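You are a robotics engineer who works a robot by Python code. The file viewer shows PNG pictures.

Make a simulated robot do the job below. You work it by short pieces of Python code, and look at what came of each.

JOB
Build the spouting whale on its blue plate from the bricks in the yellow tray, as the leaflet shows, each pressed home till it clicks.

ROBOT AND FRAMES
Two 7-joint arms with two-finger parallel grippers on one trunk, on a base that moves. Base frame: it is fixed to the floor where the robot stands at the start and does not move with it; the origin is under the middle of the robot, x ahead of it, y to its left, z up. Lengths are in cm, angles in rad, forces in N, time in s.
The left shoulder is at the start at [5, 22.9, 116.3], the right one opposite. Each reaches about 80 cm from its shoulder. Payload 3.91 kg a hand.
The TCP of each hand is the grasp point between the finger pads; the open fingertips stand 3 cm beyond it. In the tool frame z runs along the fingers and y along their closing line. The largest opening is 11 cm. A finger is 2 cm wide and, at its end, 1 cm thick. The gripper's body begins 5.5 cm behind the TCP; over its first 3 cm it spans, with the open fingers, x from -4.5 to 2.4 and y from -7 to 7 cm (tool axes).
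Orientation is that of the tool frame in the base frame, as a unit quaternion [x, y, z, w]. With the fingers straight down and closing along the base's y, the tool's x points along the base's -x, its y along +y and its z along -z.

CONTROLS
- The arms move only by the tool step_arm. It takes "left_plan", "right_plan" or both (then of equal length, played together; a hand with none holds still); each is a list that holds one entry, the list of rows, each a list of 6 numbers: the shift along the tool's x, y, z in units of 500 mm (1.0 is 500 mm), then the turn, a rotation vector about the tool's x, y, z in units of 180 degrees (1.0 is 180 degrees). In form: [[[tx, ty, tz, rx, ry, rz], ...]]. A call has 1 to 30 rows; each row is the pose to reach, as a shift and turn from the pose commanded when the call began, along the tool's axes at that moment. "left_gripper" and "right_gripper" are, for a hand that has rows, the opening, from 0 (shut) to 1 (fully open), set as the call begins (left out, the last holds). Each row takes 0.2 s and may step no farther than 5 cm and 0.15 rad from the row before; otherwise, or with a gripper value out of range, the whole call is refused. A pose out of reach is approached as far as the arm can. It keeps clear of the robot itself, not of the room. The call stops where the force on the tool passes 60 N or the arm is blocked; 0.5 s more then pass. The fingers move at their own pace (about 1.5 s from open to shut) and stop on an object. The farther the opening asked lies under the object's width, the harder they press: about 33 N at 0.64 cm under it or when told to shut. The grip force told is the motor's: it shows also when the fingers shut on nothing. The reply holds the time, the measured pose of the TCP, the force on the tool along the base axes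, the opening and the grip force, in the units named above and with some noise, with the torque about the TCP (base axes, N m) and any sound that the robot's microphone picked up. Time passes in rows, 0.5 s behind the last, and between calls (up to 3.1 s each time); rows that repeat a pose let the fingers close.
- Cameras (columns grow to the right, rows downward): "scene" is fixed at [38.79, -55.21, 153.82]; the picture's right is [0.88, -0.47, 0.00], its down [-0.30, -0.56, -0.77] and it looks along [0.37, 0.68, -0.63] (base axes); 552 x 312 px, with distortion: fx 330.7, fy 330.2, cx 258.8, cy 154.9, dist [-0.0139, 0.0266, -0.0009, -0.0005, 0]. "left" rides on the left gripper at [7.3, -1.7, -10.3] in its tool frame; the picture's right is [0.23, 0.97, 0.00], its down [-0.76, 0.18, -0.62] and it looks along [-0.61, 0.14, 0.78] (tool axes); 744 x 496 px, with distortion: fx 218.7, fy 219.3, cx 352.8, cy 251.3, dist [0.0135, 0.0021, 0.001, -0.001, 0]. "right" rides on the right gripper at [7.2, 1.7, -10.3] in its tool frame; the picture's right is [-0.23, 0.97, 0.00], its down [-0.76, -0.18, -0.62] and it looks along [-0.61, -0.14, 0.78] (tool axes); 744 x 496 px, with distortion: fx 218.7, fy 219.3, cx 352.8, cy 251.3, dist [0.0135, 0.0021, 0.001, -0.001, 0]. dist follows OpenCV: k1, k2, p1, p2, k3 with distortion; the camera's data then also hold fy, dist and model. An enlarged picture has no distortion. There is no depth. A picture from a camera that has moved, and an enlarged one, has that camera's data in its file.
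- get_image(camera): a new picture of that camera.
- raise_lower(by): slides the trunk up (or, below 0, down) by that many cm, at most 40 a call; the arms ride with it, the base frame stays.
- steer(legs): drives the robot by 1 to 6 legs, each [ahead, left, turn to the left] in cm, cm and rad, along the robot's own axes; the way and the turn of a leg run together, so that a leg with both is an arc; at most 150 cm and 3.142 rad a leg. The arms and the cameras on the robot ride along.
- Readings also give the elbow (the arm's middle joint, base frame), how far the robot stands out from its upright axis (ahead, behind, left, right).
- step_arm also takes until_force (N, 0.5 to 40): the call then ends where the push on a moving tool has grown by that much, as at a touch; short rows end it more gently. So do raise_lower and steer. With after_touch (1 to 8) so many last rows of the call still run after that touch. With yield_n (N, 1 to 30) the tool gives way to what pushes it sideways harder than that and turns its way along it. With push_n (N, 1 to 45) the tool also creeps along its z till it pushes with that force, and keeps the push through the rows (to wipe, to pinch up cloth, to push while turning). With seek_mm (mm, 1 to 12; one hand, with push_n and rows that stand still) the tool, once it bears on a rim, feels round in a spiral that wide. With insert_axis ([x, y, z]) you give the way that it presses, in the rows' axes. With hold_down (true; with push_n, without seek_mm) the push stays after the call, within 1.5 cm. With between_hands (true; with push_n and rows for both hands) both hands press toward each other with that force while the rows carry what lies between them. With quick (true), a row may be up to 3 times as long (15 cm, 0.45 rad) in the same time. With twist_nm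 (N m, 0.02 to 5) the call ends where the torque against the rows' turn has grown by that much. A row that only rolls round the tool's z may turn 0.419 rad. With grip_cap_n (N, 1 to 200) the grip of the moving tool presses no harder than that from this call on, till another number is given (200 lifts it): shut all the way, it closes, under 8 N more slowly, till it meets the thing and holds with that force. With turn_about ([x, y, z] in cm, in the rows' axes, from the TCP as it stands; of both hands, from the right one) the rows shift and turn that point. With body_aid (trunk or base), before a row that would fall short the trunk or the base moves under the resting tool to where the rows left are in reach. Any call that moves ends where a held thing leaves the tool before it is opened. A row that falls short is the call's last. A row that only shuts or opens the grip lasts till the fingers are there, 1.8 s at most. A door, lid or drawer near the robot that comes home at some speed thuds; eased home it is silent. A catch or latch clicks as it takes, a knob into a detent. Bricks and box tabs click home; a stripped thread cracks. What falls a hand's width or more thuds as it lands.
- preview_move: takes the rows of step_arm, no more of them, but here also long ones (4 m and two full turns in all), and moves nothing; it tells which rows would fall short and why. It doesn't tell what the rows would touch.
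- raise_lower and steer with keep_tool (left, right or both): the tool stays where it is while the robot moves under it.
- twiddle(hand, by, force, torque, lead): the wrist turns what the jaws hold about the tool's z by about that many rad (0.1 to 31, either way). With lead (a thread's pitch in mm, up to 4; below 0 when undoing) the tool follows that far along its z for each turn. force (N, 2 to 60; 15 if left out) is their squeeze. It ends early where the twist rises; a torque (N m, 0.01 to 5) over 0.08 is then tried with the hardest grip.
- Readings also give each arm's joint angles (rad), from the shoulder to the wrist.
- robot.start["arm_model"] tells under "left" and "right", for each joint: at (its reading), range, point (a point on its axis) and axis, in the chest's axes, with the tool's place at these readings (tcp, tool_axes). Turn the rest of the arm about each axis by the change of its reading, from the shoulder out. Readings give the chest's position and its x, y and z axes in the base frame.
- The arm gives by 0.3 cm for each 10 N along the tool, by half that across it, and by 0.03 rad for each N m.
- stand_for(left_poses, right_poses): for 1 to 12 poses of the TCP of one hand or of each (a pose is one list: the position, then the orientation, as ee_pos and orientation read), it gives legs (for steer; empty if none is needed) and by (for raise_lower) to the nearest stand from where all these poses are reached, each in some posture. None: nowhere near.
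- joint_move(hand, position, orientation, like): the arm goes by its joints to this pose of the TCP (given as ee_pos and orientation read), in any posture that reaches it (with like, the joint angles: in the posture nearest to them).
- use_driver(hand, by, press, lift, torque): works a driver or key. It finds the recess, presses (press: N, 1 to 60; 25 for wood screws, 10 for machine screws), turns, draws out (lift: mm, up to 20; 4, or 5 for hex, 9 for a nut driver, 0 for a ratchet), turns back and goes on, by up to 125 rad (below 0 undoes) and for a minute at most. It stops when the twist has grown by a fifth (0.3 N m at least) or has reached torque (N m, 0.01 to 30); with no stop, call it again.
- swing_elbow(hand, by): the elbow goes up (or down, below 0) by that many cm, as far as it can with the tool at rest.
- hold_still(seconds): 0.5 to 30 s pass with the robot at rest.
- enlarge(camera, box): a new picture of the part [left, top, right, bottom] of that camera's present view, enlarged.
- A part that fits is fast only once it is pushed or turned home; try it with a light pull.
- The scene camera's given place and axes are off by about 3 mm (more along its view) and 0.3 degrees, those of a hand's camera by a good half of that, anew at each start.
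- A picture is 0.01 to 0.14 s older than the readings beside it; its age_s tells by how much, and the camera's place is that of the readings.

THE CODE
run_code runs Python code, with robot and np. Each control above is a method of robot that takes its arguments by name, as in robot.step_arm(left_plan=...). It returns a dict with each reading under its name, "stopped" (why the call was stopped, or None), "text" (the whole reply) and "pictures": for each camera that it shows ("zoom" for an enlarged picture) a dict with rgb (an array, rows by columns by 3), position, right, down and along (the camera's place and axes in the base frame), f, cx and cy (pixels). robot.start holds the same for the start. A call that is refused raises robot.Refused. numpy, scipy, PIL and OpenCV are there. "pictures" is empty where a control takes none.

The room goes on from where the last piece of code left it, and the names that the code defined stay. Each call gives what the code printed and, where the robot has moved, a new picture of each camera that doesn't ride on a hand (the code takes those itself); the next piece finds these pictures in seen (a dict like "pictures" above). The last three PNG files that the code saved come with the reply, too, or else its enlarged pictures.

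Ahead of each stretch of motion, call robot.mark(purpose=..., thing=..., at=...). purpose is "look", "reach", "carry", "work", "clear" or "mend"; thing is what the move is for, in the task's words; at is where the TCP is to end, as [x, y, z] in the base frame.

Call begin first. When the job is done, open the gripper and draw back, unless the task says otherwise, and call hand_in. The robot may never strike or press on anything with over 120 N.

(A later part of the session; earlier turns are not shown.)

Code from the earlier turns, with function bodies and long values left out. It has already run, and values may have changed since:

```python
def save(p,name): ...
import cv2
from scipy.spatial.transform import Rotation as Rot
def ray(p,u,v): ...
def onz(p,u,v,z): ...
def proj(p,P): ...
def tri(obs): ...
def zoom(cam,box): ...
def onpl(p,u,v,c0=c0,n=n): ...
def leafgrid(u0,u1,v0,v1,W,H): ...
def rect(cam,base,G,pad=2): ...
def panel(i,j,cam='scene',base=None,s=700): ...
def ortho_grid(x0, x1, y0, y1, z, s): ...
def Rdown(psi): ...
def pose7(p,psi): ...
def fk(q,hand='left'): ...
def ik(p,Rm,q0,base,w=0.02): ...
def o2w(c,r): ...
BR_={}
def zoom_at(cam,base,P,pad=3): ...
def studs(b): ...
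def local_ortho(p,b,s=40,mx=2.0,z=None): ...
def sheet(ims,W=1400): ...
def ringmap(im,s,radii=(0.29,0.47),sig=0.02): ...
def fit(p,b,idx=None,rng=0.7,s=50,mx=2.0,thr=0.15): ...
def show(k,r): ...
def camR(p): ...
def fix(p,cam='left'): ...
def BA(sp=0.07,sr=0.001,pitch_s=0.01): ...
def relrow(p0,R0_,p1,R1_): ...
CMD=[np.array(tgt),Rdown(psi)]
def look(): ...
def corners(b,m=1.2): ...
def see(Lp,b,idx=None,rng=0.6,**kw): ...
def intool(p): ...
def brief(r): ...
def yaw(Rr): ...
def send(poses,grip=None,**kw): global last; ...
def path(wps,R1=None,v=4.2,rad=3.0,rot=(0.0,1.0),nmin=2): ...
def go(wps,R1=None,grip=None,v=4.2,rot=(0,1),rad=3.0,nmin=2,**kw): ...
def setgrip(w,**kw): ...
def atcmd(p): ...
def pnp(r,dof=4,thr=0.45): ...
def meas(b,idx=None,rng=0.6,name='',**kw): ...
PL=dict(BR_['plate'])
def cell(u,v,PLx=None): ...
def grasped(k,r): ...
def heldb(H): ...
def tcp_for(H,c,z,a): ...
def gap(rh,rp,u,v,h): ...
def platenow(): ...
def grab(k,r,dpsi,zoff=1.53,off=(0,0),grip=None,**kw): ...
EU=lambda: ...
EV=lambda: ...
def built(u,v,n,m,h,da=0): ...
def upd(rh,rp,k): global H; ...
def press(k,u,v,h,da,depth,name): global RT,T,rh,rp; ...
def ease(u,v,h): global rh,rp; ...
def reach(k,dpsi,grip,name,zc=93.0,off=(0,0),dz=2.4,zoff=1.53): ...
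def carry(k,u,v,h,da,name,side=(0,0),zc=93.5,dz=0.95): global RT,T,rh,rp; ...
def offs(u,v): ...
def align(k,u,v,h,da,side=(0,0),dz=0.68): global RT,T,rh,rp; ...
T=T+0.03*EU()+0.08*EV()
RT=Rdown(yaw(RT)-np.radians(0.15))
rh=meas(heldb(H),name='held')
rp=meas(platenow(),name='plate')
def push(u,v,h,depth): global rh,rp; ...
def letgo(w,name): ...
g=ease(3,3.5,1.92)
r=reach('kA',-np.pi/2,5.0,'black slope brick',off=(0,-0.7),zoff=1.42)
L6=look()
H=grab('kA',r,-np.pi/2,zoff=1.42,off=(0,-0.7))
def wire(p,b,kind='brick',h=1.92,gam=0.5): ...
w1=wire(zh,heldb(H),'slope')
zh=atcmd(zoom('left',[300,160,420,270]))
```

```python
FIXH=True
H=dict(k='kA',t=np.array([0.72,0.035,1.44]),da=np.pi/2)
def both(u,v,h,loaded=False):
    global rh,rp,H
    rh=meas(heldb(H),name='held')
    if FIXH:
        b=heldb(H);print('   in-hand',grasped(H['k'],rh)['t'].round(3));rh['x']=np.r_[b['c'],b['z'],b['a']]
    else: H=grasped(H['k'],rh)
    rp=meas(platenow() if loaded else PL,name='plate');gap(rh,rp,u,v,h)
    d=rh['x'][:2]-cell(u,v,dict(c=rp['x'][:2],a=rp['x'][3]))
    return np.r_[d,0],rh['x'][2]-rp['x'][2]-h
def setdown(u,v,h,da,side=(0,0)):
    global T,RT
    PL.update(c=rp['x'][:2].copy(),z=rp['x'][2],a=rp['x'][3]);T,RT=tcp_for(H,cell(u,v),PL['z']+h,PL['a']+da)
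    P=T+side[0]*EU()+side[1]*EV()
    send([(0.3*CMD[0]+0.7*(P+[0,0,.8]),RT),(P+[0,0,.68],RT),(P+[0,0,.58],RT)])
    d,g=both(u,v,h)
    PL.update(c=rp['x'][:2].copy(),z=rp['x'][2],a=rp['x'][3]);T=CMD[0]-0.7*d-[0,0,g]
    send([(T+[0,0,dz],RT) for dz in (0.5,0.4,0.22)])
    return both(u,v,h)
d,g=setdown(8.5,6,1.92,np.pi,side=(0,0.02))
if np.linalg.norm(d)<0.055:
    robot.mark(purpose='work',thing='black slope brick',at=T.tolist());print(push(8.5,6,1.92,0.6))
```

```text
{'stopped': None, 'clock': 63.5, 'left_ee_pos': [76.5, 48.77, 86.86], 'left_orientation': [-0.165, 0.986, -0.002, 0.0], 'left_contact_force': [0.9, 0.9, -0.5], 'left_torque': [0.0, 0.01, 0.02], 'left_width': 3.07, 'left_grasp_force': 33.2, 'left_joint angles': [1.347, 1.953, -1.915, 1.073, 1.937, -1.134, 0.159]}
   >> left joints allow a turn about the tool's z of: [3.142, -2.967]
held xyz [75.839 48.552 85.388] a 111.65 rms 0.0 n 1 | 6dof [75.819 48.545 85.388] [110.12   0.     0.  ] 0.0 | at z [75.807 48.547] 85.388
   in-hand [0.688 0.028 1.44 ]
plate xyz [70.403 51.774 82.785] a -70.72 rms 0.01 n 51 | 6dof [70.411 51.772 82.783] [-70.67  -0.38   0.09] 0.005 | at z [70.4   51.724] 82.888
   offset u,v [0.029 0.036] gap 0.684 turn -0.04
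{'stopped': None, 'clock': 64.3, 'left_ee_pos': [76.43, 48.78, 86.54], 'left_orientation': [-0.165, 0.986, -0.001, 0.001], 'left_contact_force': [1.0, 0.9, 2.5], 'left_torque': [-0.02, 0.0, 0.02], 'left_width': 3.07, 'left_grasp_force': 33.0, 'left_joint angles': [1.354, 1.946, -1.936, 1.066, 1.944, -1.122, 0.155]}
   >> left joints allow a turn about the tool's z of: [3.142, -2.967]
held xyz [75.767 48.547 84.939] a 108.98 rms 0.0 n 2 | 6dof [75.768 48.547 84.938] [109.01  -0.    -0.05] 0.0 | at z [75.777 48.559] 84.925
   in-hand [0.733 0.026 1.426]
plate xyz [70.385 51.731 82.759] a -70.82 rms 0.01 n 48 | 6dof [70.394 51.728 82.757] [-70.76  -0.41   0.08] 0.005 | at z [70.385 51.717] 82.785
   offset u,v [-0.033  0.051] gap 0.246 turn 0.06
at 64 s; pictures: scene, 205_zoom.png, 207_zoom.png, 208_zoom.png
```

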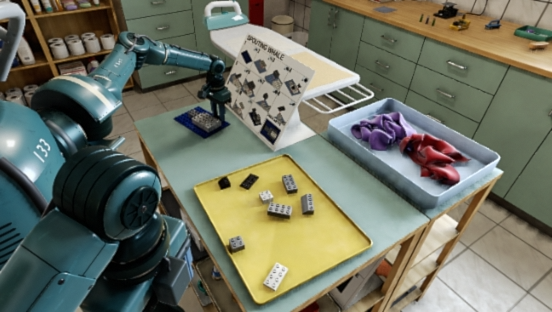

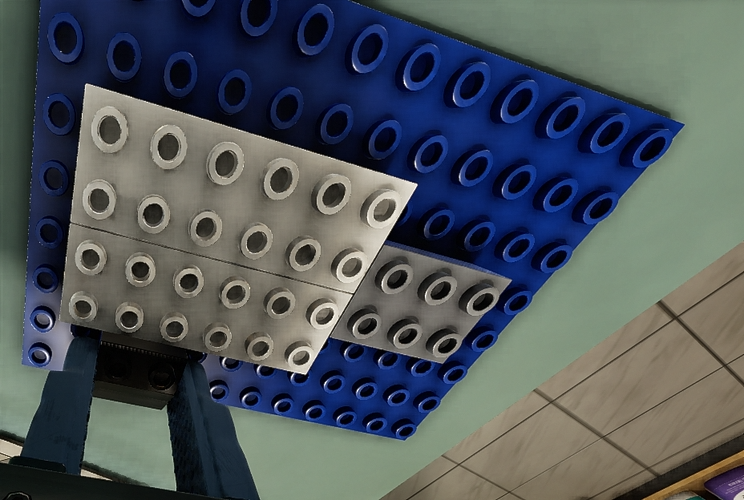

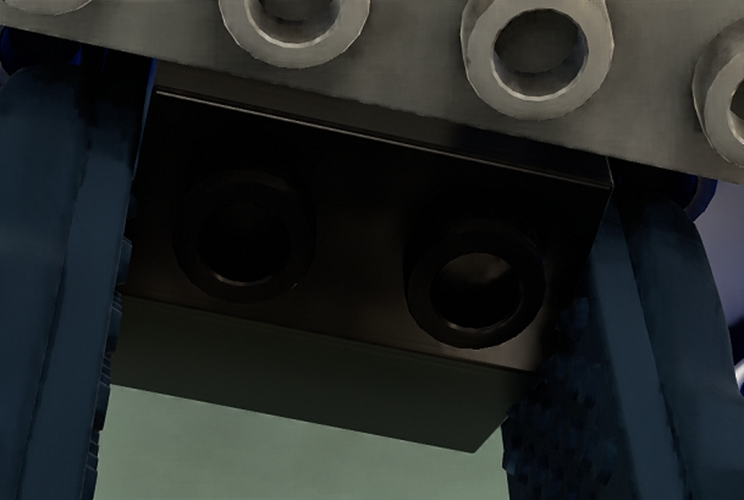

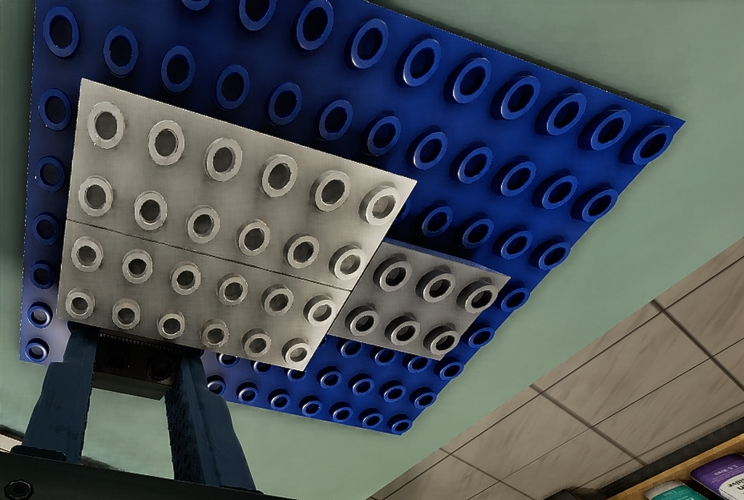

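```python
def push(u,v,h,depth,name):
    robot.mark(purpose='work',thing=name,at=T.tolist())
    d0=CMD[0][2]-T[2];dzs=np.linspace(d0,-depth,int(np.ceil((depth+d0)/0.3))+1)[1:]
    r=send([(T+[0,0,dz],RT) for dz in dzs])
    d,g=both(u,v,h,True);save(rp['p'],'a.png')
    return 'click' in r['text'],g
def ease(u,v,h,up=0.12):
    send([(T+[0,0,dz],RT) for dz in (0.4*(CMD[0][2]-T[2]),up)])
    d,g=both(u,v,h);PL.update(c=rp['x'][:2].copy(),a=rp['x'][3]);return g
ck,g=push(8.5,6,1.92,0.6,'black slope brick');print(ck,g)
if ck:
    g=ease(8.5,6,1.92);assert g<0.06
    letgo(4.6,'black slope brick')
    r=reach('kB',np.pi/2,4.6,'second black slope brick',off=(0,-0.7),zoff=1.42)
    L6=look();sheet([L6['rgb'],r['vis'],wire(r['p'],r['b'],'slope')],1500).save('b.png')
```

```text
{'stopped': None, 'clock': 65.1, 'left_ee_pos': [76.53, 48.72, 86.19], 'left_orientation': [-0.166, 0.986, 0.0, 0.002], 'left_contact_force': [-1.1, 0.4, 14.9], 'left_torque': [0.03, 0.12, -0.01], 'left_width': 3.07, 'left_grasp_force': 32.9, 'left_joint angles': [1.361, 1.936, -1.958, 1.054, 1.957, -1.112, 0.148]}
   >> left joints allow a turn about the tool's z of: [3.142, -2.967]
   >> heard: click
held xyz [75.78  48.558 84.084] a 109.12 rms 0.0 n 2 | 6dof [75.779 48.558 84.087] [109.08   0.     0.07] 0.0 | at z [75.767 48.556] 84.105
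   in-hand [0.717 0.033 1.46 ]
plate xyz [70.388 51.735 82.251] a -70.85 rms 0.012 n 46 | 6dof [70.397 51.732 82.251] [-70.79  -0.48   0.04] 0.005 | at z [70.388 51.79 ] 82.139
   offset u,v [-0.032  0.049] gap -0.066 turn 0.08
True -0.0658248765633811
{'stopped': None, 'clock': 66.0, 'left_ee_pos': [76.49, 48.82, 86.3], 'left_orientation': [-0.164, 0.986, -0.001, 0.002], 'left_contact_force': [0.2, -0.2, -2.6], 'left_torque': [-0.03, -0.08, 0.0], 'left_width': 3.07, 'left_grasp_force': 32.8, 'left_joint angles': [1.356, 1.944, -1.944, 1.065, 1.951, -1.115, 0.152]}
   >> left joints allow a turn about the tool's z of: [3.142, -2.967]
held xyz [75.782 48.559 84.805] a 109.09 rms 0.0 n 2 | 6dof [75.781 48.558 84.807] [109.05   0.     0.07] 0.0 | at z [75.777 48.559] 84.825
   in-hand [0.715 0.033 1.46 ]
plate xyz [70.388 51.732 82.957] a -70.84 rms 0.011 n 47 | 6dof [70.396 51.73  82.959] [-70.79  -0.4   -0.  ] 0.005 | at z [70.393 51.817] 82.785
   offset u,v [-0.034  0.048] gap -0.052 turn 0.07
{'stopped': None, 'clock': 66.7, 'left_ee_pos': [76.51, 48.83, 86.29], 'left_orientation': [-0.168, 0.986, -0.001, 0.001], 'left_contact_force': [0.6, 0.1, 0.5], 'left_torque': [-0.03, 0.0, 0.01], 'left_width': 4.65, 'left_grasp_force': 0.1, 'left_joint angles': [1.354, 1.941, -1.946, 1.061, 1.951, -1.117, 0.157]}
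   >> left joints allow a turn about the tool's z of: [3.142, -2.967]
{'stopped': None, 'clock': 69.9, 'left_ee_pos': [64.28, 14.7, 88.32], 'left_orientation': [0.039, 0.999, 0.0, -0.001], 'left_contact_force': [0.7, -0.5, 0.2], 'left_torque': [0.03, 0.02, -0.01], 'left_width': 4.65, 'left_grasp_force': 0.0, 'left_joint angles': [1.112, 1.841, -1.538, 2.231, 1.407, -1.175, 1.15]}
   >> left joints allow a turn about the tool's z of: [4.014, -1.745]
kB xyz [64.858 14.797 84.538] a -94.63 rms 0.0 n 2 | 6dof [64.861 14.798 84.533] [-94.53   0.     0.18] 0.0 | at z [64.879 14.798] 84.488
at 70 s; pictures: scene, a.png, b.png
```

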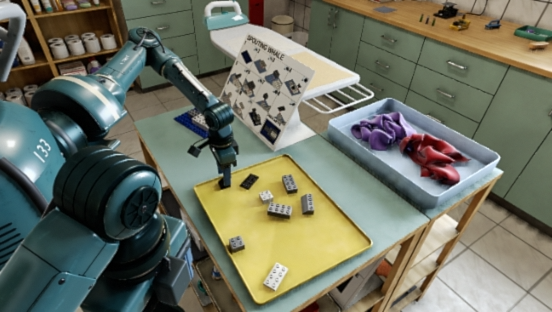

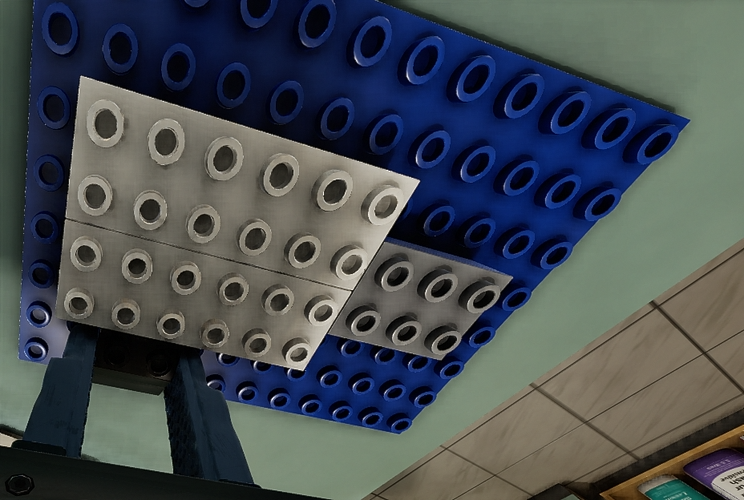

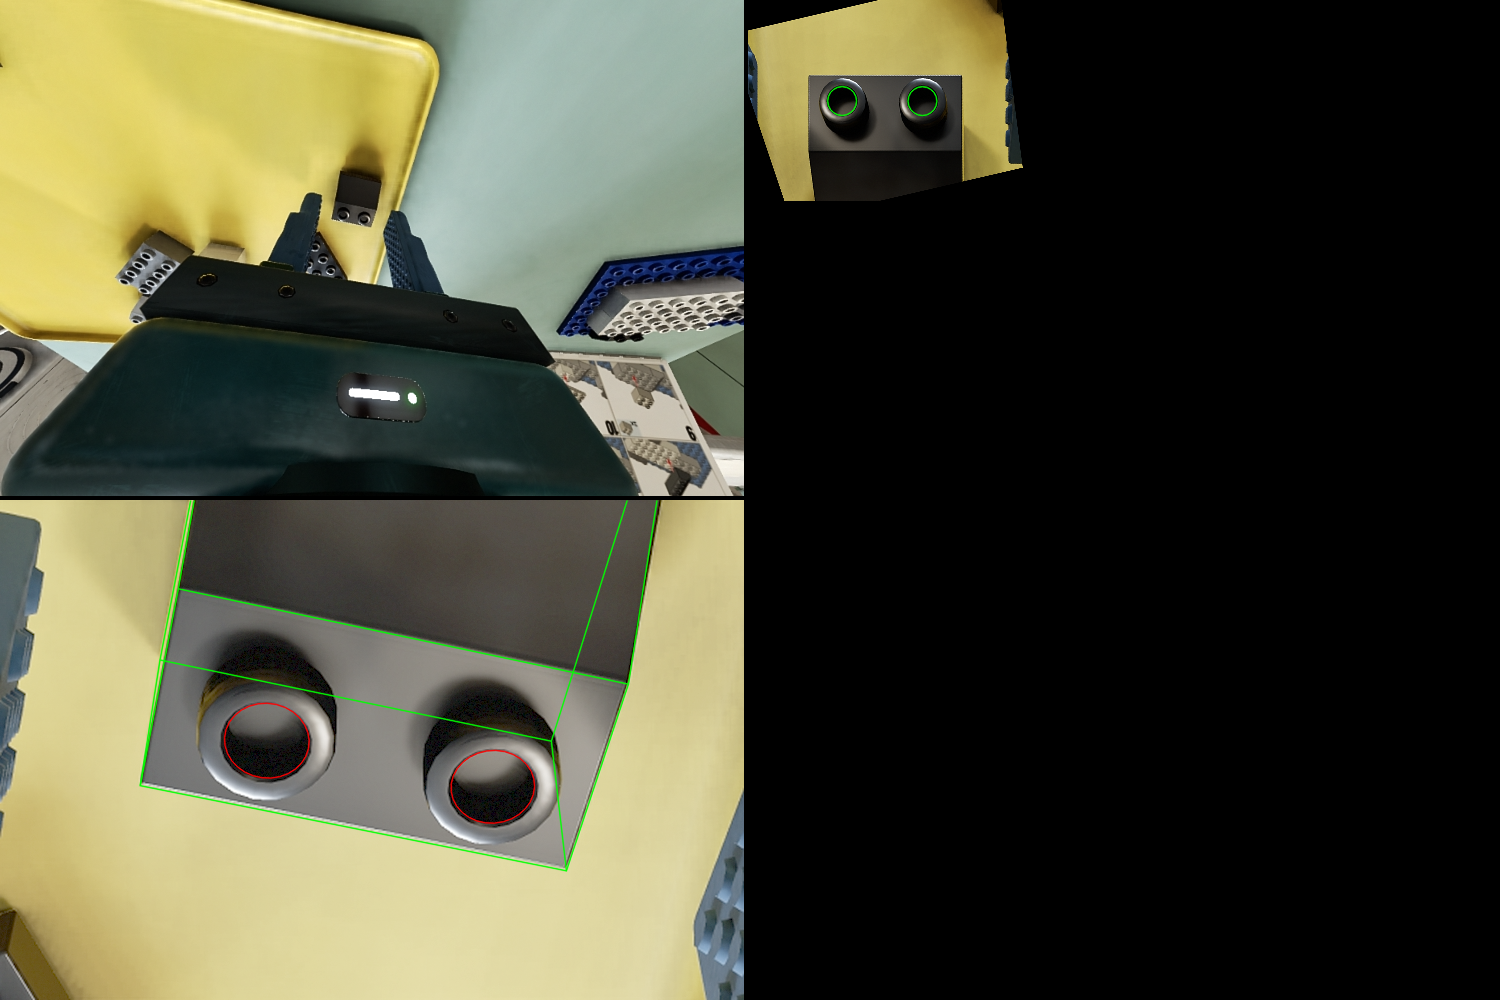

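```python
print([onz(atcmd(L6),*q,z).round(1) for q,z in (((397,185),82.17),((403,186),83.2),((412,188),83.2))])
r['x']=np.r_[r['b']['c'],84.488,r['x'][3]]
H=grab('kB',r,np.pi/2,zoff=1.42,off=(0,-0.7),grip=3.9);H0=dict(H)
zh=atcmd(zoom('left',[300,170,420,280]));w1=wire(zh,heldb(H),'slope')
H['da']=-np.pi/2
carry('kB',8.5,1,1.92,0,'second black slope brick',side=(0,-0.4))
zh=atcmd(zoom('left',[300,170,420,280]));sheet([w1,wire(zh,heldb(H),'slope')],1500).save('b.png');print(grasped('kB',rh))
```

```text
[array([62.8, 17.9, 82.2]), array([62.5, 18.1, 83.2]), array([62.5, 18.8, 83.2])]
{'stopped': None, 'clock': 71.0, 'left_ee_pos': [64.3, 14.9, 85.94], 'left_orientation': [0.039, 0.999, 0.0, -0.001], 'left_contact_force': [-0.8, -0.8, -0.4], 'left_torque': [-0.04, -0.01, -0.01], 'left_width': 3.95, 'left_grasp_force': 0.1, 'left_joint angles': [1.075, 1.806, -1.585, 2.199, 1.356, -1.105, 1.169]}
   >> left joints allow a turn about the tool's z of: [4.189, -1.745]
{'stopped': None, 'clock': 71.5, 'left_ee_pos': [64.31, 14.9, 85.93], 'left_orientation': [0.039, 0.999, 0.0, -0.001], 'left_contact_force': [0.8, 0.1, 0.2], 'left_torque': [-0.04, 0.0, -0.01], 'left_width': 3.03, 'left_grasp_force': 32.9, 'left_joint angles': [1.075, 1.806, -1.585, 2.199, 1.356, -1.105, 1.169]}
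   >> left_mean force: [0.08, -0.29, 0.28]
   >> left joints allow a turn about the tool's z of: [4.189, -1.745]
held xyz [64.825 14.829 84.504] a -94.81 rms 0.0 n 2 | 6dof [64.827 14.829 84.502] [-94.77  -0.     0.06] 0.0 | at z [64.84  14.829] 84.488
{'k': 'kB', 't': array([-0.64464186,  0.02637032,  1.40405311]), 'da': np.float64(-1.5737876812326461)}
[67.59 45.65 86.11] 19.163607611690427
{'stopped': None, 'clock': 74.6, 'left_ee_pos': [67.23, 45.45, 86.9], 'left_orientation': [-0.168, 0.986, -0.001, 0.001], 'left_contact_force': [0.8, -0.2, 0.6], 'left_torque': [0.04, 0.01, 0.02], 'left_width': 3.06, 'left_grasp_force': 33.1, 'left_joint angles': [1.339, 2.269, -1.887, 1.59, 1.73, -1.077, 0.4]}
   >> left joints allow a turn about the tool's z of: [3.316, -2.618]
held xyz [67.802 45.755 85.647] a -70.93 rms 0.0 n 2 | 6dof [67.801 45.755 85.648] [-70.95  -0.    -0.03] 0.0 | at z [67.798 45.751] 85.655
plate xyz [70.44  51.7   82.794] a -70.92 rms 0.005 n 25 | 6dof [70.439 51.697 82.781] [-70.91  -0.26   0.02] 0.003 | at z [70.444 51.701] 82.785
   offset u,v [-0.044 -0.437] gap 0.933 turn -0.01
{'k': 'kB', 't': array([-0.63942632,  0.0296508 ,  1.41179652]), 'da': np.float64(-1.5723942545270457)}
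at 75 s; pictures: scene, a.png, b.png
```

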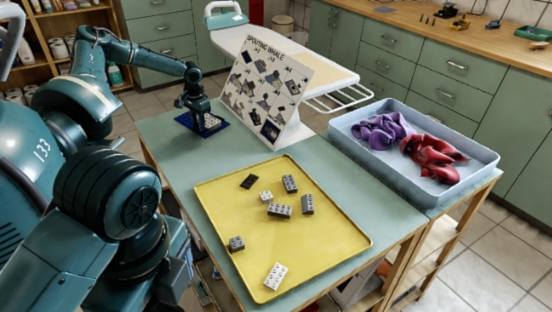

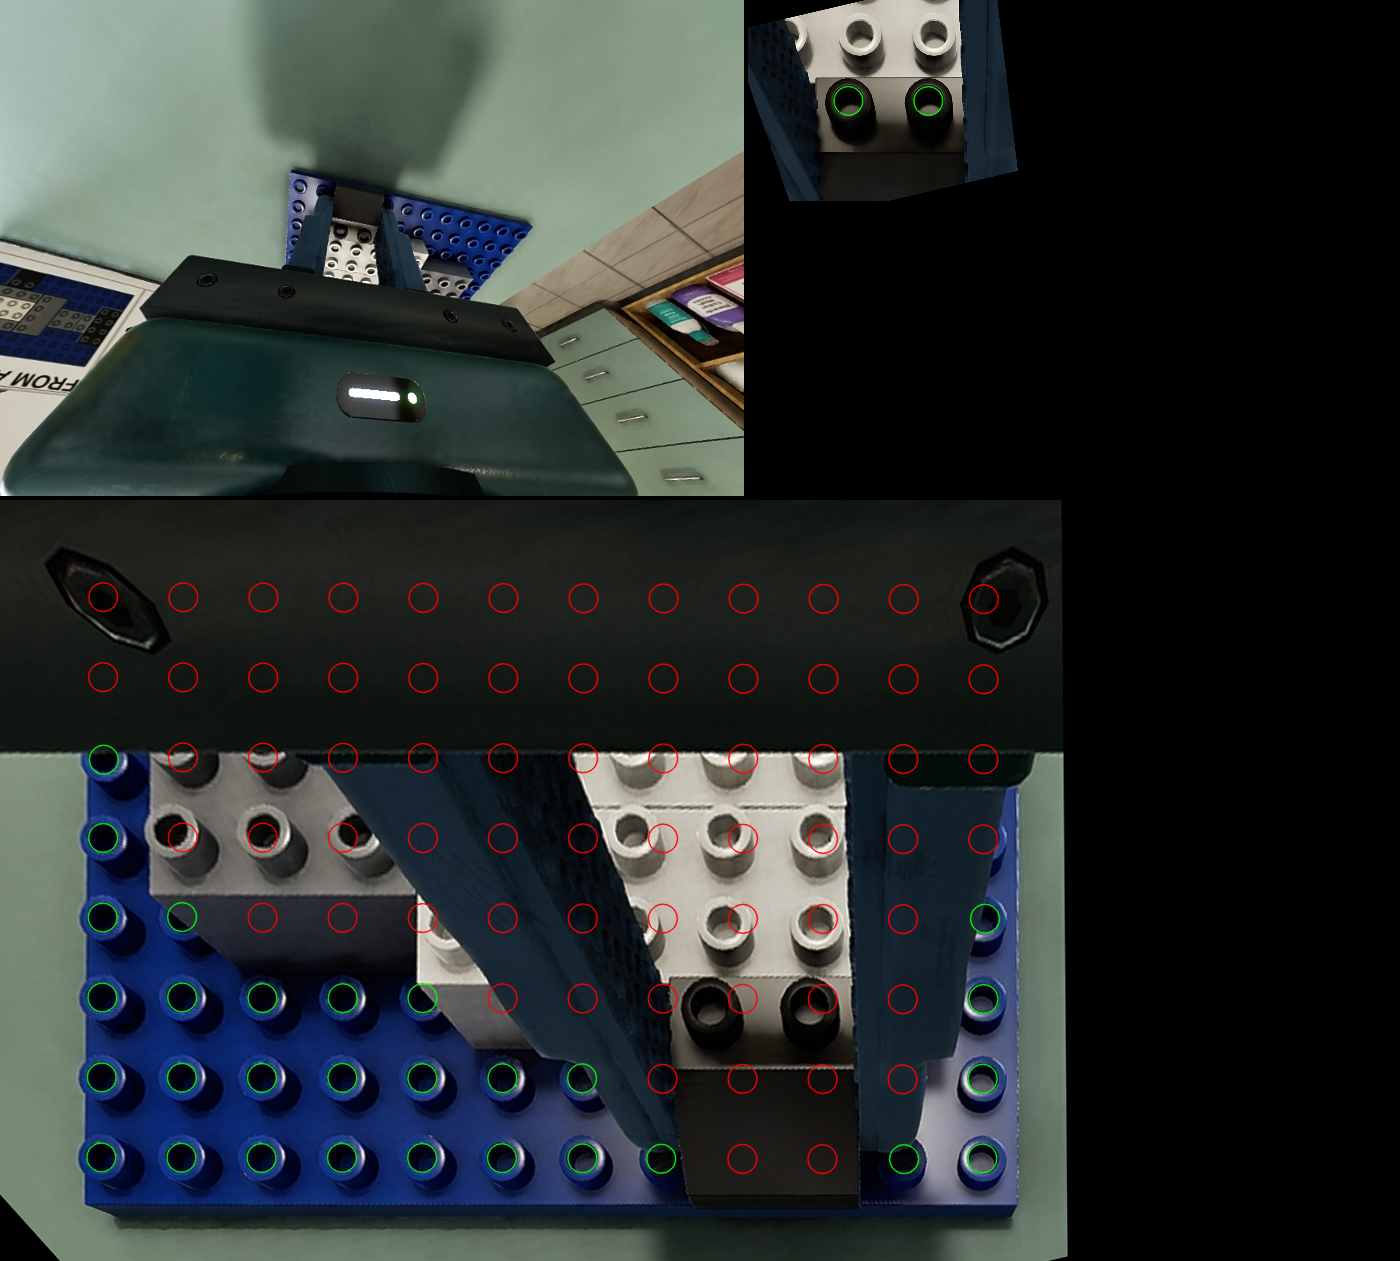

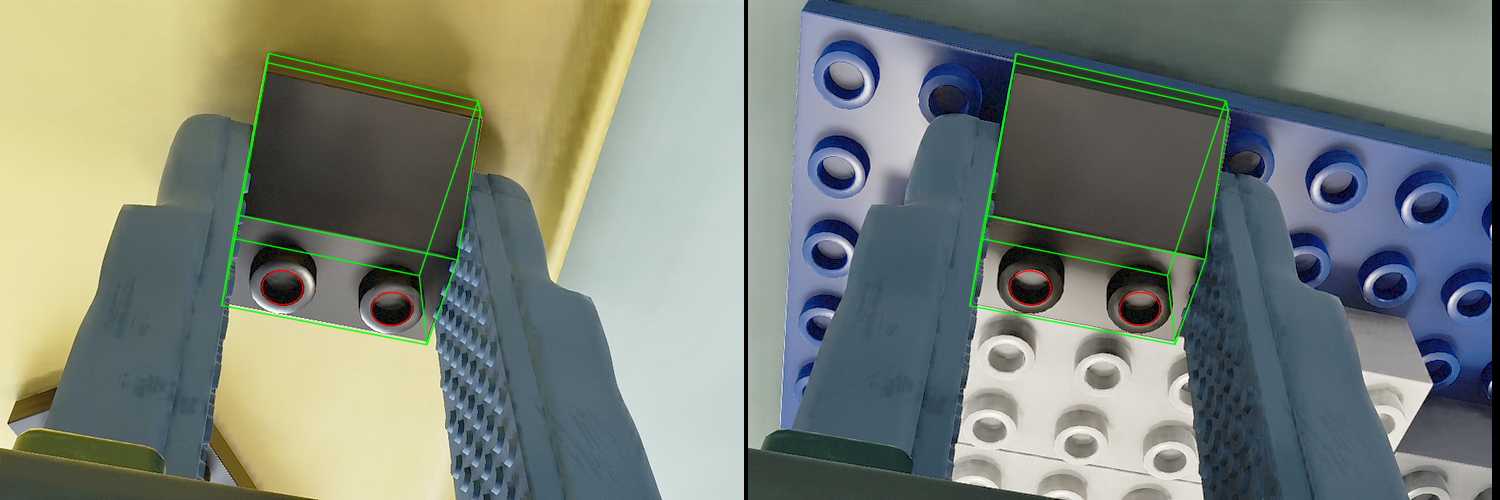

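```python
d,g=setdown(8.5,1,1.92,0,side=(0,-0.03))
assert np.linalg.norm(d)<0.05 or g<0.33
ck,g=push(8.5,1,1.92,0.6,'second black slope brick');print(ck,g)
if ck:
    g=ease(8.5,1,1.92,0.08);assert g<0.06
    letgo(4.6,'second black slope brick')
    r=reach('gs',np.pi/2,7.8,'grey 2x4 slope brick',off=(0,-0.7),zoff=1.42)
    L6=look();sheet([L6['rgb'],r['vis']],1500).save('b.png')
```

```text
{'stopped': None, 'clock': 75.5, 'left_ee_pos': [67.61, 45.47, 86.65], 'left_orientation': [-0.168, 0.986, -0.001, 0.0], 'left_contact_force': [0.6, -0.5, 0.3], 'left_torque': [-0.02, 0.03, 0.0], 'left_width': 3.06, 'left_grasp_force': 33.0, 'left_joint angles': [1.346, 2.255, -1.899, 1.573, 1.731, -1.072, 0.394]}
   >> left joints allow a turn about the tool's z of: [3.316, -2.618]
held xyz [68.186 45.843 85.295] a -71.01 rms 0.0 n 2 | 6dof [68.186 45.843 85.295] [-71.   0.   0.] 0.0 | at z [68.182 45.84 ] 85.294
   in-hand [-0.63   0.028  1.403]
plate xyz [70.533 51.729 82.8  ] a -71.0 rms 0.004 n 26 | 6dof [70.532 51.726 82.789] [-71.   -0.2   0. ] 0.003 | at z [70.529 51.731] 82.794
   offset u,v [ 0.003 -0.12 ] gap 0.574 turn 0.08
{'stopped': None, 'clock': 76.3, 'left_ee_pos': [67.68, 45.62, 86.6], 'left_orientation': [-0.168, 0.986, -0.001, 0.001], 'left_contact_force': [-0.6, 0.0, 2.2], 'left_torque': [0.01, 0.02, -0.02], 'left_width': 3.06, 'left_grasp_force': 33.2, 'left_joint angles': [1.349, 2.248, -1.906, 1.564, 1.733, -1.066, 0.393]}
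   >> left joints allow a turn about the tool's z of: [3.316, -2.618]
held xyz [68.261 45.87  84.947] a -70.91 rms 0.0 n 2 | 6dof [68.261 45.871 84.946] [-70.89  -0.     0.03] 0.0 | at z [68.261 45.869] 84.94
   in-hand [-0.626  0.028  1.397]
plate xyz [70.469 51.703 82.667] a -70.91 rms 0.004 n 26 | 6dof [70.467 51.699 82.659] [-70.93  -0.22  -0.03] 0.003 | at z [70.383 51.608] 82.8
   offset u,v [-0.009  0.025] gap 0.352 turn -0.0
{'stopped': None, 'clock': 77.2, 'left_ee_pos': [67.78, 45.78, 86.17], 'left_orientation': [-0.168, 0.986, -0.001, 0.001], 'left_contact_force': [-2.3, 1.2, 14.8], 'left_torque': [-0.01, 0.14, -0.06], 'left_width': 3.06, 'left_grasp_force': 32.7, 'left_joint angles': [1.354, 2.238, -1.922, 1.552, 1.735, -1.058, 0.389]}
   >> left joints allow a turn about the tool's z of: [3.316, -2.618]
   >> heard: click
held xyz [68.278 45.879 84.106] a -70.96 rms 0.0 n 2 | 6dof [68.277 45.878 84.107] [-70.99   0.    -0.05] 0.0 | at z [68.279 45.875] 84.12
   in-hand [-0.644  0.03   1.418]
plate xyz [70.47  51.695 82.183] a -70.98 rms 0.006 n 26 | 6dof [70.467 51.69  82.176] [-71.    -0.23  -0.05] 0.005 | at z [70.487 51.714] 82.153
   offset u,v [-0.012  0.032] gap 0.017 turn 0.06
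True 0.016638620199957543
{'stopped': None, 'clock': 78.1, 'left_ee_pos': [67.66, 45.55, 86.16], 'left_orientation': [-0.164, 0.986, -0.001, 0.0], 'left_contact_force': [0.1, -0.8, -1.9], 'left_torque': [-0.07, 0.04, -0.01], 'left_width': 3.06, 'left_grasp_force': 32.9, 'left_joint angles': [1.351, 2.244, -1.913, 1.56, 1.737, -1.061, 0.382]}
   >> left joints allow a turn about the tool's z of: [3.316, -2.618]
held xyz [68.275 45.876 84.792] a -70.89 rms 0.0 n 2 | 6dof [68.274 45.876 84.793] [-70.9    0.    -0.03] 0.0 | at z [68.271 45.873] 84.8
   in-hand [-0.641  0.029  1.412]
plate xyz [70.472 51.696 82.863] a -70.98 rms 0.006 n 26 | 6dof [70.469 51.691 82.858] [-71.    -0.21  -0.06] 0.005 | at z [70.513 51.743] 82.8
   offset u,v [-0.012  0.03 ] gap 0.017 turn 0.06
{'stopped': None, 'clock': 78.7, 'left_ee_pos': [67.72, 45.57, 86.06], 'left_orientation': [-0.164, 0.986, -0.001, 0.0], 'left_contact_force': [0.9, -0.1, 0.1], 'left_torque': [-0.03, 0.01, 0.01], 'left_width': 4.64, 'left_grasp_force': 0.1, 'left_joint angles': [1.353, 2.243, -1.916, 1.557, 1.737, -1.059, 0.38]}
   >> left joints allow a turn about the tool's z of: [3.316, -2.618]
{'stopped': None, 'clock': 82.7, 'left_ee_pos': [81.69, -4.58, 88.31], 'left_orientation': [0.255, 0.967, 0.001, -0.001], 'left_contact_force': [-0.8, 0.1, -0.4], 'left_torque': [0.01, -0.01, 0.0], 'left_width': 7.83, 'left_grasp_force': 0.2, 'left_joint angles': [1.262, 1.028, -1.388, 1.283, 1.442, -1.452, 0.536]}
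   >> left joints allow a turn about the tool's z of: [3.491, -2.443]
gs xyz [82.333 -4.609 84.443] a -118.96 rms 0.001 n 4 | 6dof [82.335 -4.61  84.439] [-118.9   -0.     0.1] 0.001 | at z [82.305 -4.602] 84.488
at 83 s; pictures: scene, a.png, b.png
```

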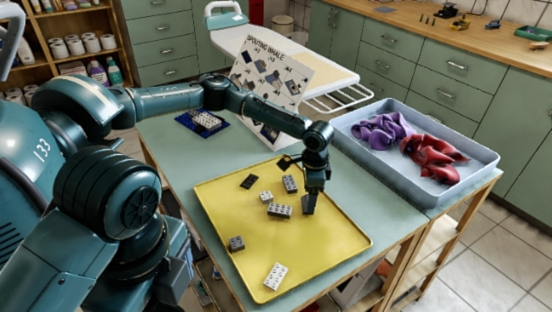

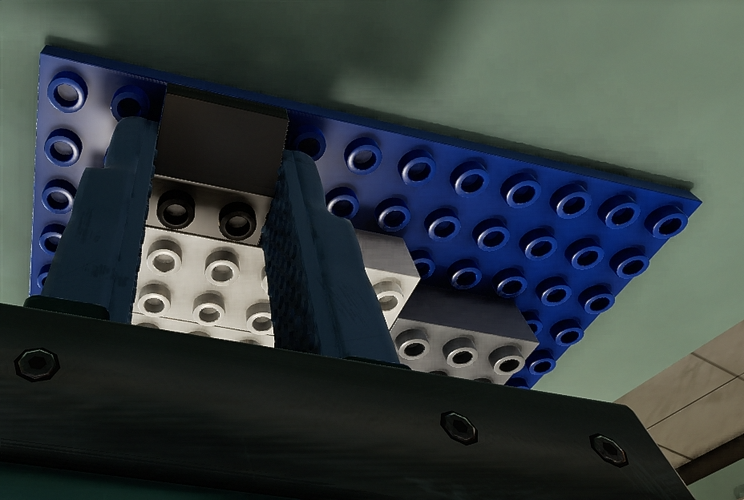

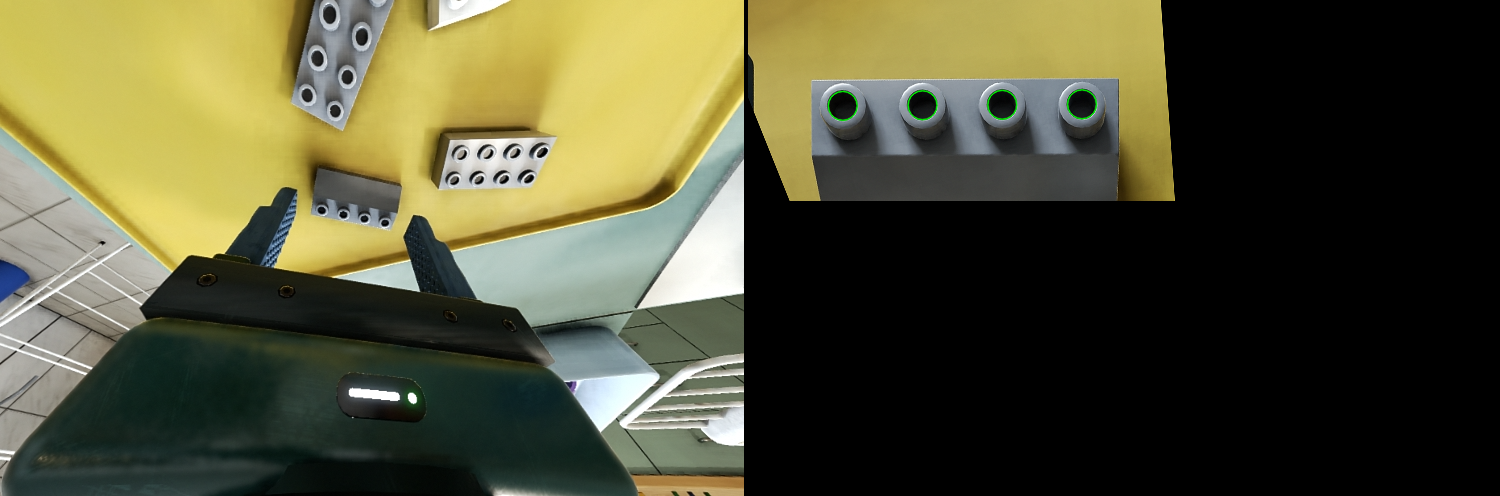

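```python
FIXH=False
H=grab('gs',r,np.pi/2,zoff=1.42,off=(0,-0.75))
carry('gs',6,3.5,3.84,-np.pi/2,'grey 2x4 slope brick',zc=94.5,dz=0.75)
print(grasped('gs',rh))
```

```text
{'stopped': None, 'clock': 83.8, 'left_ee_pos': [81.61, -4.37, 85.92], 'left_orientation': [0.249, 0.968, 0.001, -0.002], 'left_contact_force': [0.6, -0.2, -0.2], 'left_torque': [0.0, 0.02, -0.02], 'left_width': 7.83, 'left_grasp_force': 0.0, 'left_joint angles': [1.215, 1.016, -1.393, 1.257, 1.431, -1.398, 0.536]}
   >> left joints allow a turn about the tool's z of: [3.491, -2.443]
{'stopped': None, 'clock': 84.8, 'left_ee_pos': [81.61, -4.38, 85.91], 'left_orientation': [0.249, 0.968, 0.001, -0.002], 'left_contact_force': [0.3, 0.2, 0.4], 'left_torque': [0.01, -0.02, 0.03], 'left_width': 6.26, 'left_grasp_force': 32.9, 'left_joint angles': [1.215, 1.016, -1.391, 1.257, 1.431, -1.398, 0.534]}
   >> left_mean force: [-0.07, 0.03, -0.29]
   >> left joints allow a turn about the tool's z of: [3.491, -2.443]
held xyz [82.336 -4.579 84.469] a -118.96 rms 0.001 n 4 | 6dof [82.334 -4.578 84.472] [-119.03   -0.     -0.11] 0.0 | at z [82.348 -4.583] 84.443
{'k': 'gs', 't': array([-0.73832284,  0.02709654,  1.39371491]), 'da': np.float64(-1.5707285102308903)}
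[70.47 51.63 88.03] -70.9813134891781
{'stopped': None, 'clock': 89.4, 'left_ee_pos': [70.52, 51.65, 88.82], 'left_orientation': [0.579, 0.816, 0.0, -0.001], 'left_contact_force': [-0.6, 0.0, 0.1], 'left_torque': [-0.01, -0.01, 0.06], 'left_width': 6.26, 'left_grasp_force': 32.5, 'left_joint angles': [1.428, 2.18, -1.869, 1.253, 1.791, -1.206, -1.412]}
   >> left joints allow a turn about the tool's z of: [1.571, -4.887]
held xyz [70.752 50.914 87.341] a -160.87 rms 0.002 n 4 | 6dof [70.755 50.905 87.327] [-160.54    0.      0.5 ] 0.001 | at z [70.733 50.94 ] 87.39
plate xyz [70.435 51.514 82.822] a -71.3 rms 0.012 n 36 | 6dof [70.437 51.514 82.823] [-71.31  -0.1    0.2 ] 0.011 | at z [70.444 51.508] 82.8
   offset u,v [-0.131  0.107] gap 0.68 turn 0.44
{'k': 'gs', 't': array([-0.76872985,  0.03626111,  1.44219511]), 'da': np.float64(-1.5688059176828189)}
at 89 s; pictures: scene, a.png
```

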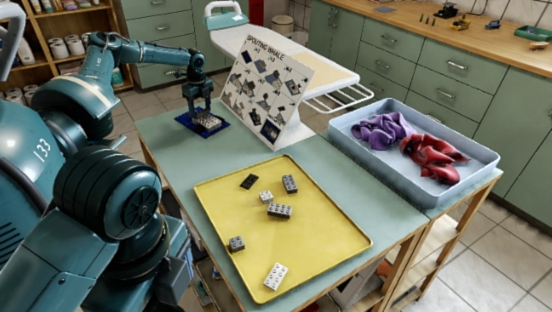

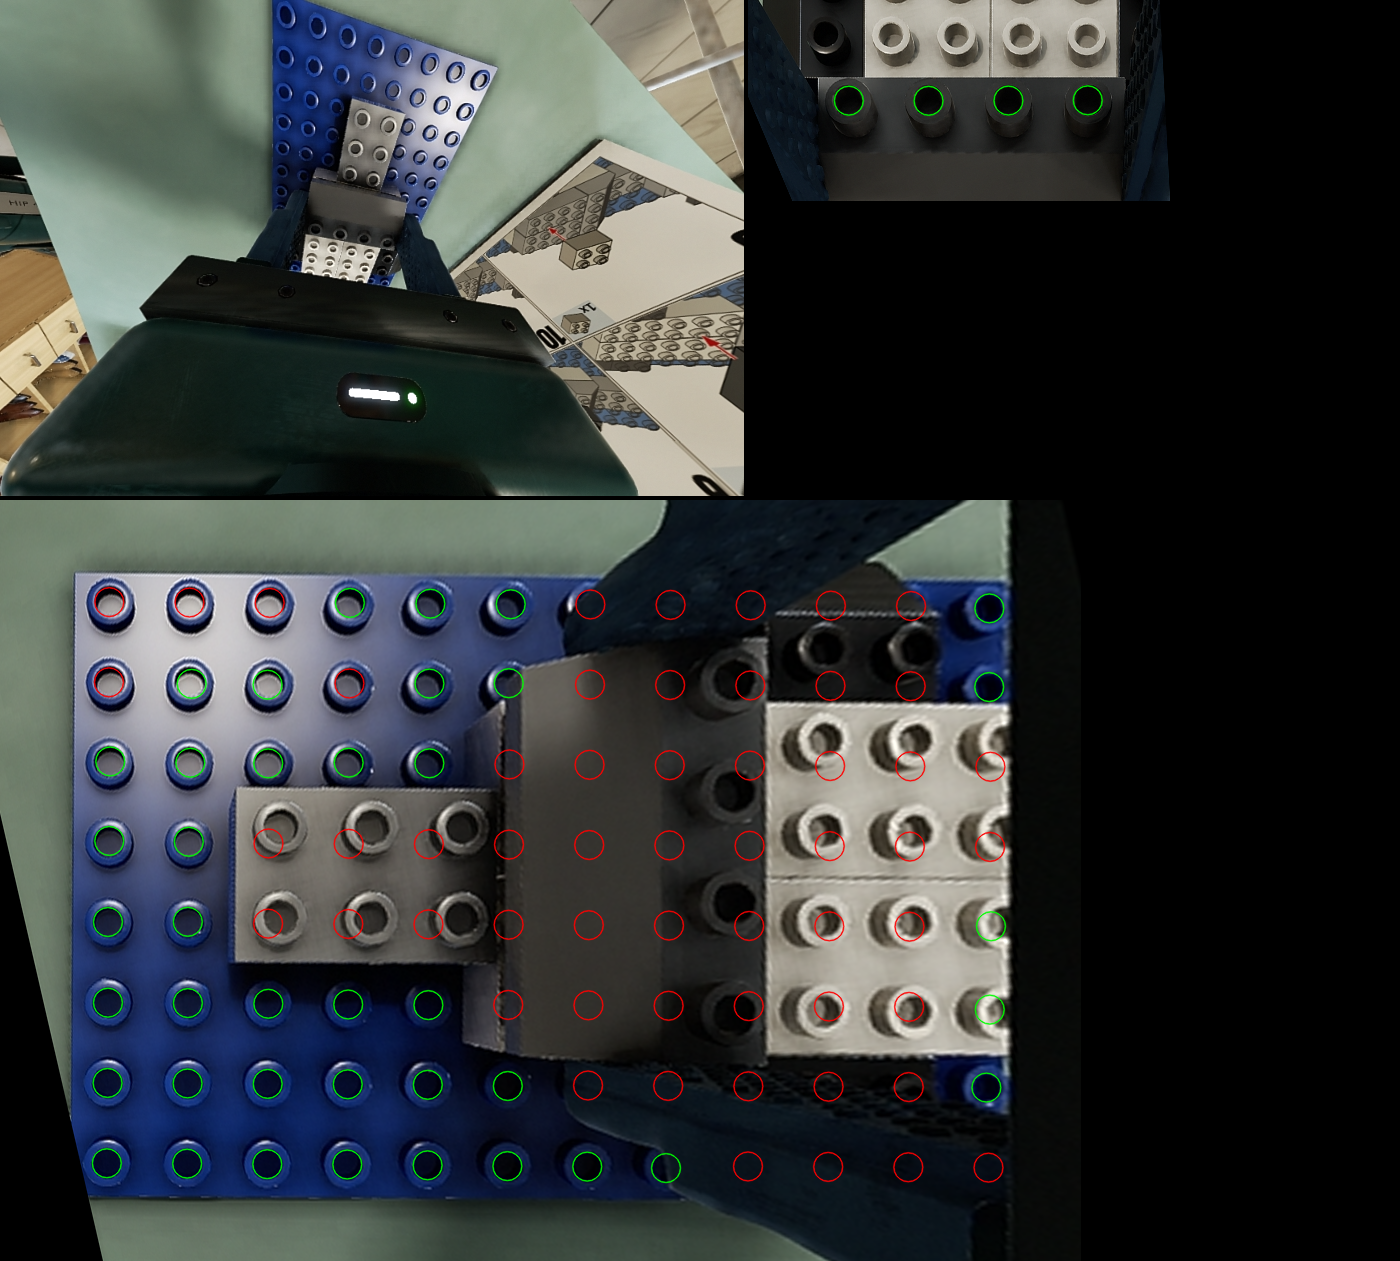

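```python
FIXH=True;H['t']=H['t']+[-0.005,0,0.01]
def setdown(u,v,h,da,side=(0,0),bias=(0,0)):
    global T,RT
    PL.update(c=rp['x'][:2].copy(),z=rp['x'][2],a=rp['x'][3]);T,RT=tcp_for(H,cell(u,v),PL['z']+h,PL['a']+da)
    P=T+side[0]*EU()+side[1]*EV()+[0,0,.56];dz=np.array([0,0,CMD[0][2]-P[2]])
    send([(0.3*CMD[0]+0.7*P+0.3*dz,RT),(P+0.2*dz,RT),(P,RT)])
    d,g=both(u,v,h);d=d-bias[0]*EU()-bias[1]*EV()
    PL.update(c=rp['x'][:2].copy(),z=rp['x'][2],a=rp['x'][3]);T=CMD[0]-0.7*d-[0,0,g]
    send([(T+[0,0,dz],RT) for dz in (0.5,0.4,0.22)])
    return both(u,v,h)
d,g=setdown(6,3.5,3.84,-np.pi/2)
assert np.linalg.norm(d)<0.05 or g<0.33
ck,g=push(6,3.5,3.84,1.05,'grey 2x4 slope brick');print(ck,g)
```

```text
{'stopped': None, 'clock': 90.1, 'left_ee_pos': [70.46, 51.46, 88.63], 'left_orientation': [0.583, 0.813, 0.0, 0.0], 'left_contact_force': [0.6, -0.1, -0.3], 'left_torque': [0.0, 0.0, 0.0], 'left_width': 6.26, 'left_grasp_force': 33.0, 'left_joint angles': [1.428, 2.182, -1.871, 1.262, 1.787, -1.203, -1.414]}
   >> left joints allow a turn about the tool's z of: [1.571, -4.887]
held xyz [70.709 50.742 87.194] a -161.21 rms 0.002 n 4 | 6dof [70.711 50.735 87.183] [-160.95    0.      0.39] 0.001 | at z [70.701 50.759] 87.222
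   in-hand [-0.762  0.039  1.431]
plate xyz [70.467 51.5   82.776] a -71.12 rms 0.011 n 38 | 6dof [70.468 51.501 82.774] [-71.12  -0.07   0.18] 0.01 | at z [70.454 51.52 ] 82.822
   offset u,v [-0.023 -0.028] gap 0.606 turn -0.18
{'stopped': None, 'clock': 90.9, 'left_ee_pos': [70.43, 51.49, 88.42], 'left_orientation': [0.582, 0.813, 0.001, 0.001], 'left_contact_force': [0.6, 0.1, 3.5], 'left_torque': [0.01, -0.02, 0.09], 'left_width': 6.26, 'left_grasp_force': 32.2, 'left_joint angles': [1.435, 2.176, -1.881, 1.257, 1.789, -1.196, -1.412]}
   >> left joints allow a turn about the tool's z of: [1.571, -4.887]
held xyz [70.731 50.735 86.812] a -161.17 rms 0.001 n 4 | 6dof [70.733 50.731 86.806] [-161.02    0.      0.23] 0.001 | at z [70.725 50.75 ] 86.836
   in-hand [-0.759  0.038  1.427]
plate xyz [70.426 51.553 82.665] a -71.27 rms 0.011 n 38 | 6dof [70.428 51.553 82.655] [-71.28  -0.14   0.27] 0.009 | at z [70.394 51.604] 82.776
   offset u,v [0.056 0.016] gap 0.33 turn -0.03
Traceback (most recent call last):
  File "code40", line 12, in <module>
    assert np.linalg.norm(d)<0.05 or g<0.33
           ^^^^^^^^^^^^^^^^^^^^^^^^^^^^^^^^
AssertionError
at 91 s; pictures: scene, 258_zoom.png, 260_zoom.png, 261_zoom.png
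```

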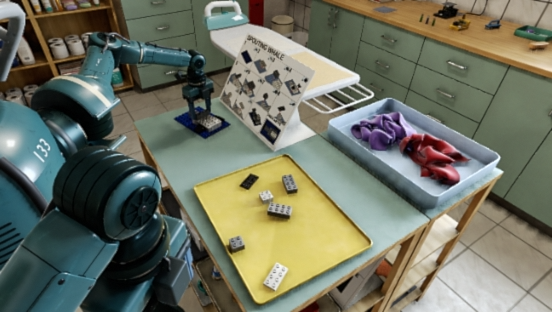

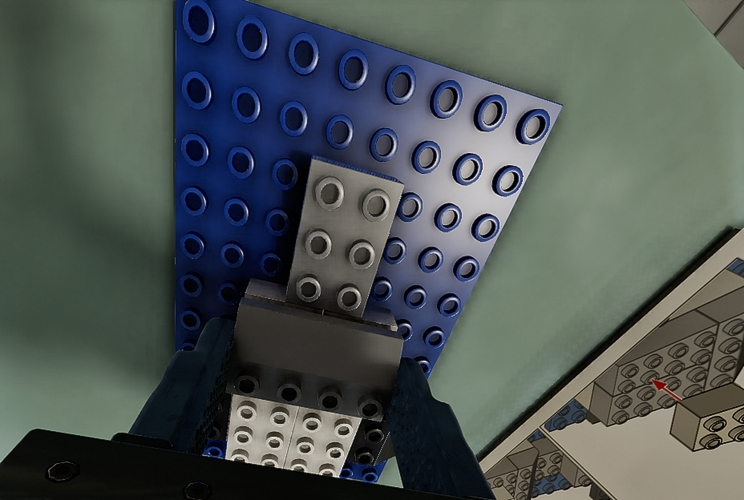

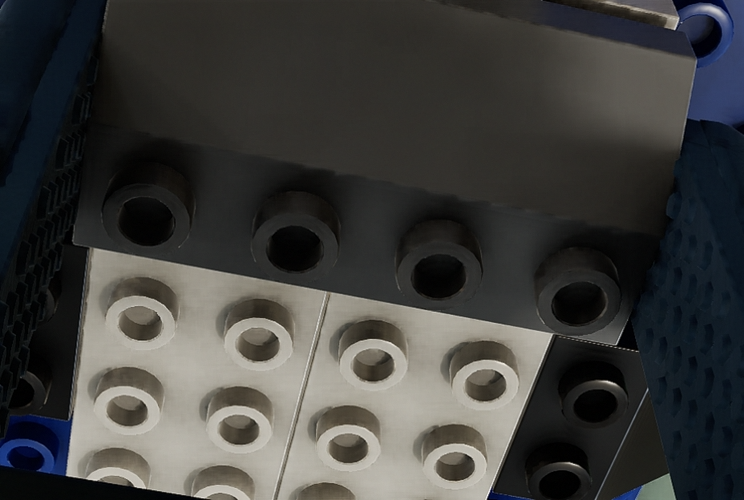

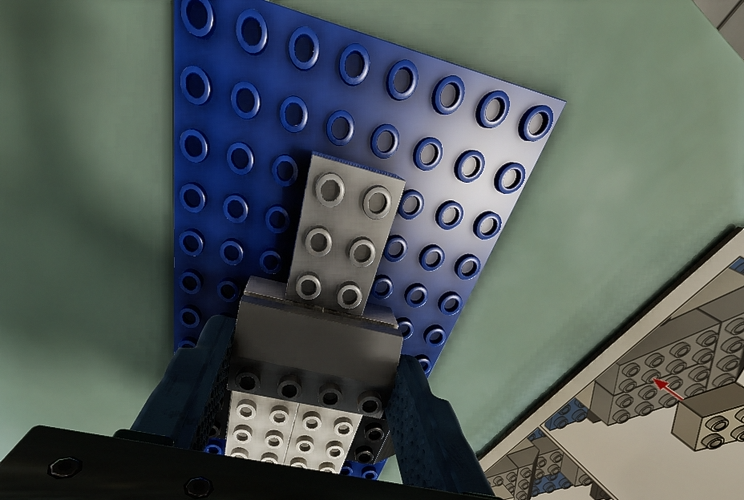

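```python
ck,g=push(6,3.5,3.84,1.05,'grey 2x4 slope brick');print(ck,g)
```

```text
{'stopped': None, 'clock': 92.2, 'left_ee_pos': [70.51, 51.37, 87.99], 'left_orientation': [0.582, 0.814, 0.002, 0.0], 'left_contact_force': [0.3, 1.1, 25.5], 'left_torque': [-0.08, 0.21, 0.01], 'left_width': 6.26, 'left_grasp_force': 31.7, 'left_joint angles': [1.445, 2.166, -1.904, 1.241, 1.791, -1.183, -1.417]}
   >> left joints allow a turn about the tool's z of: [1.571, -4.887]
   >> heard: click
held xyz [70.731 50.739 85.547] a -161.16 rms 0.001 n 4 | 6dof [70.732 50.736 85.542] [-161.04    0.      0.18] 0.001 | at z [70.725 50.75 ] 85.566
   in-hand [-0.756  0.039  1.422]
plate xyz [70.425 51.545 81.758] a -71.31 rms 0.01 n 35 | 6dof [70.427 51.547 81.769] [-71.34  -0.29  -0.15] 0.009 | at z [70.435 51.539] 81.755
   offset u,v [0.049 0.02 ] gap -0.032 turn 0.01
True -0.03207129712899004
at 92 s; pictures: scene, a.png
```

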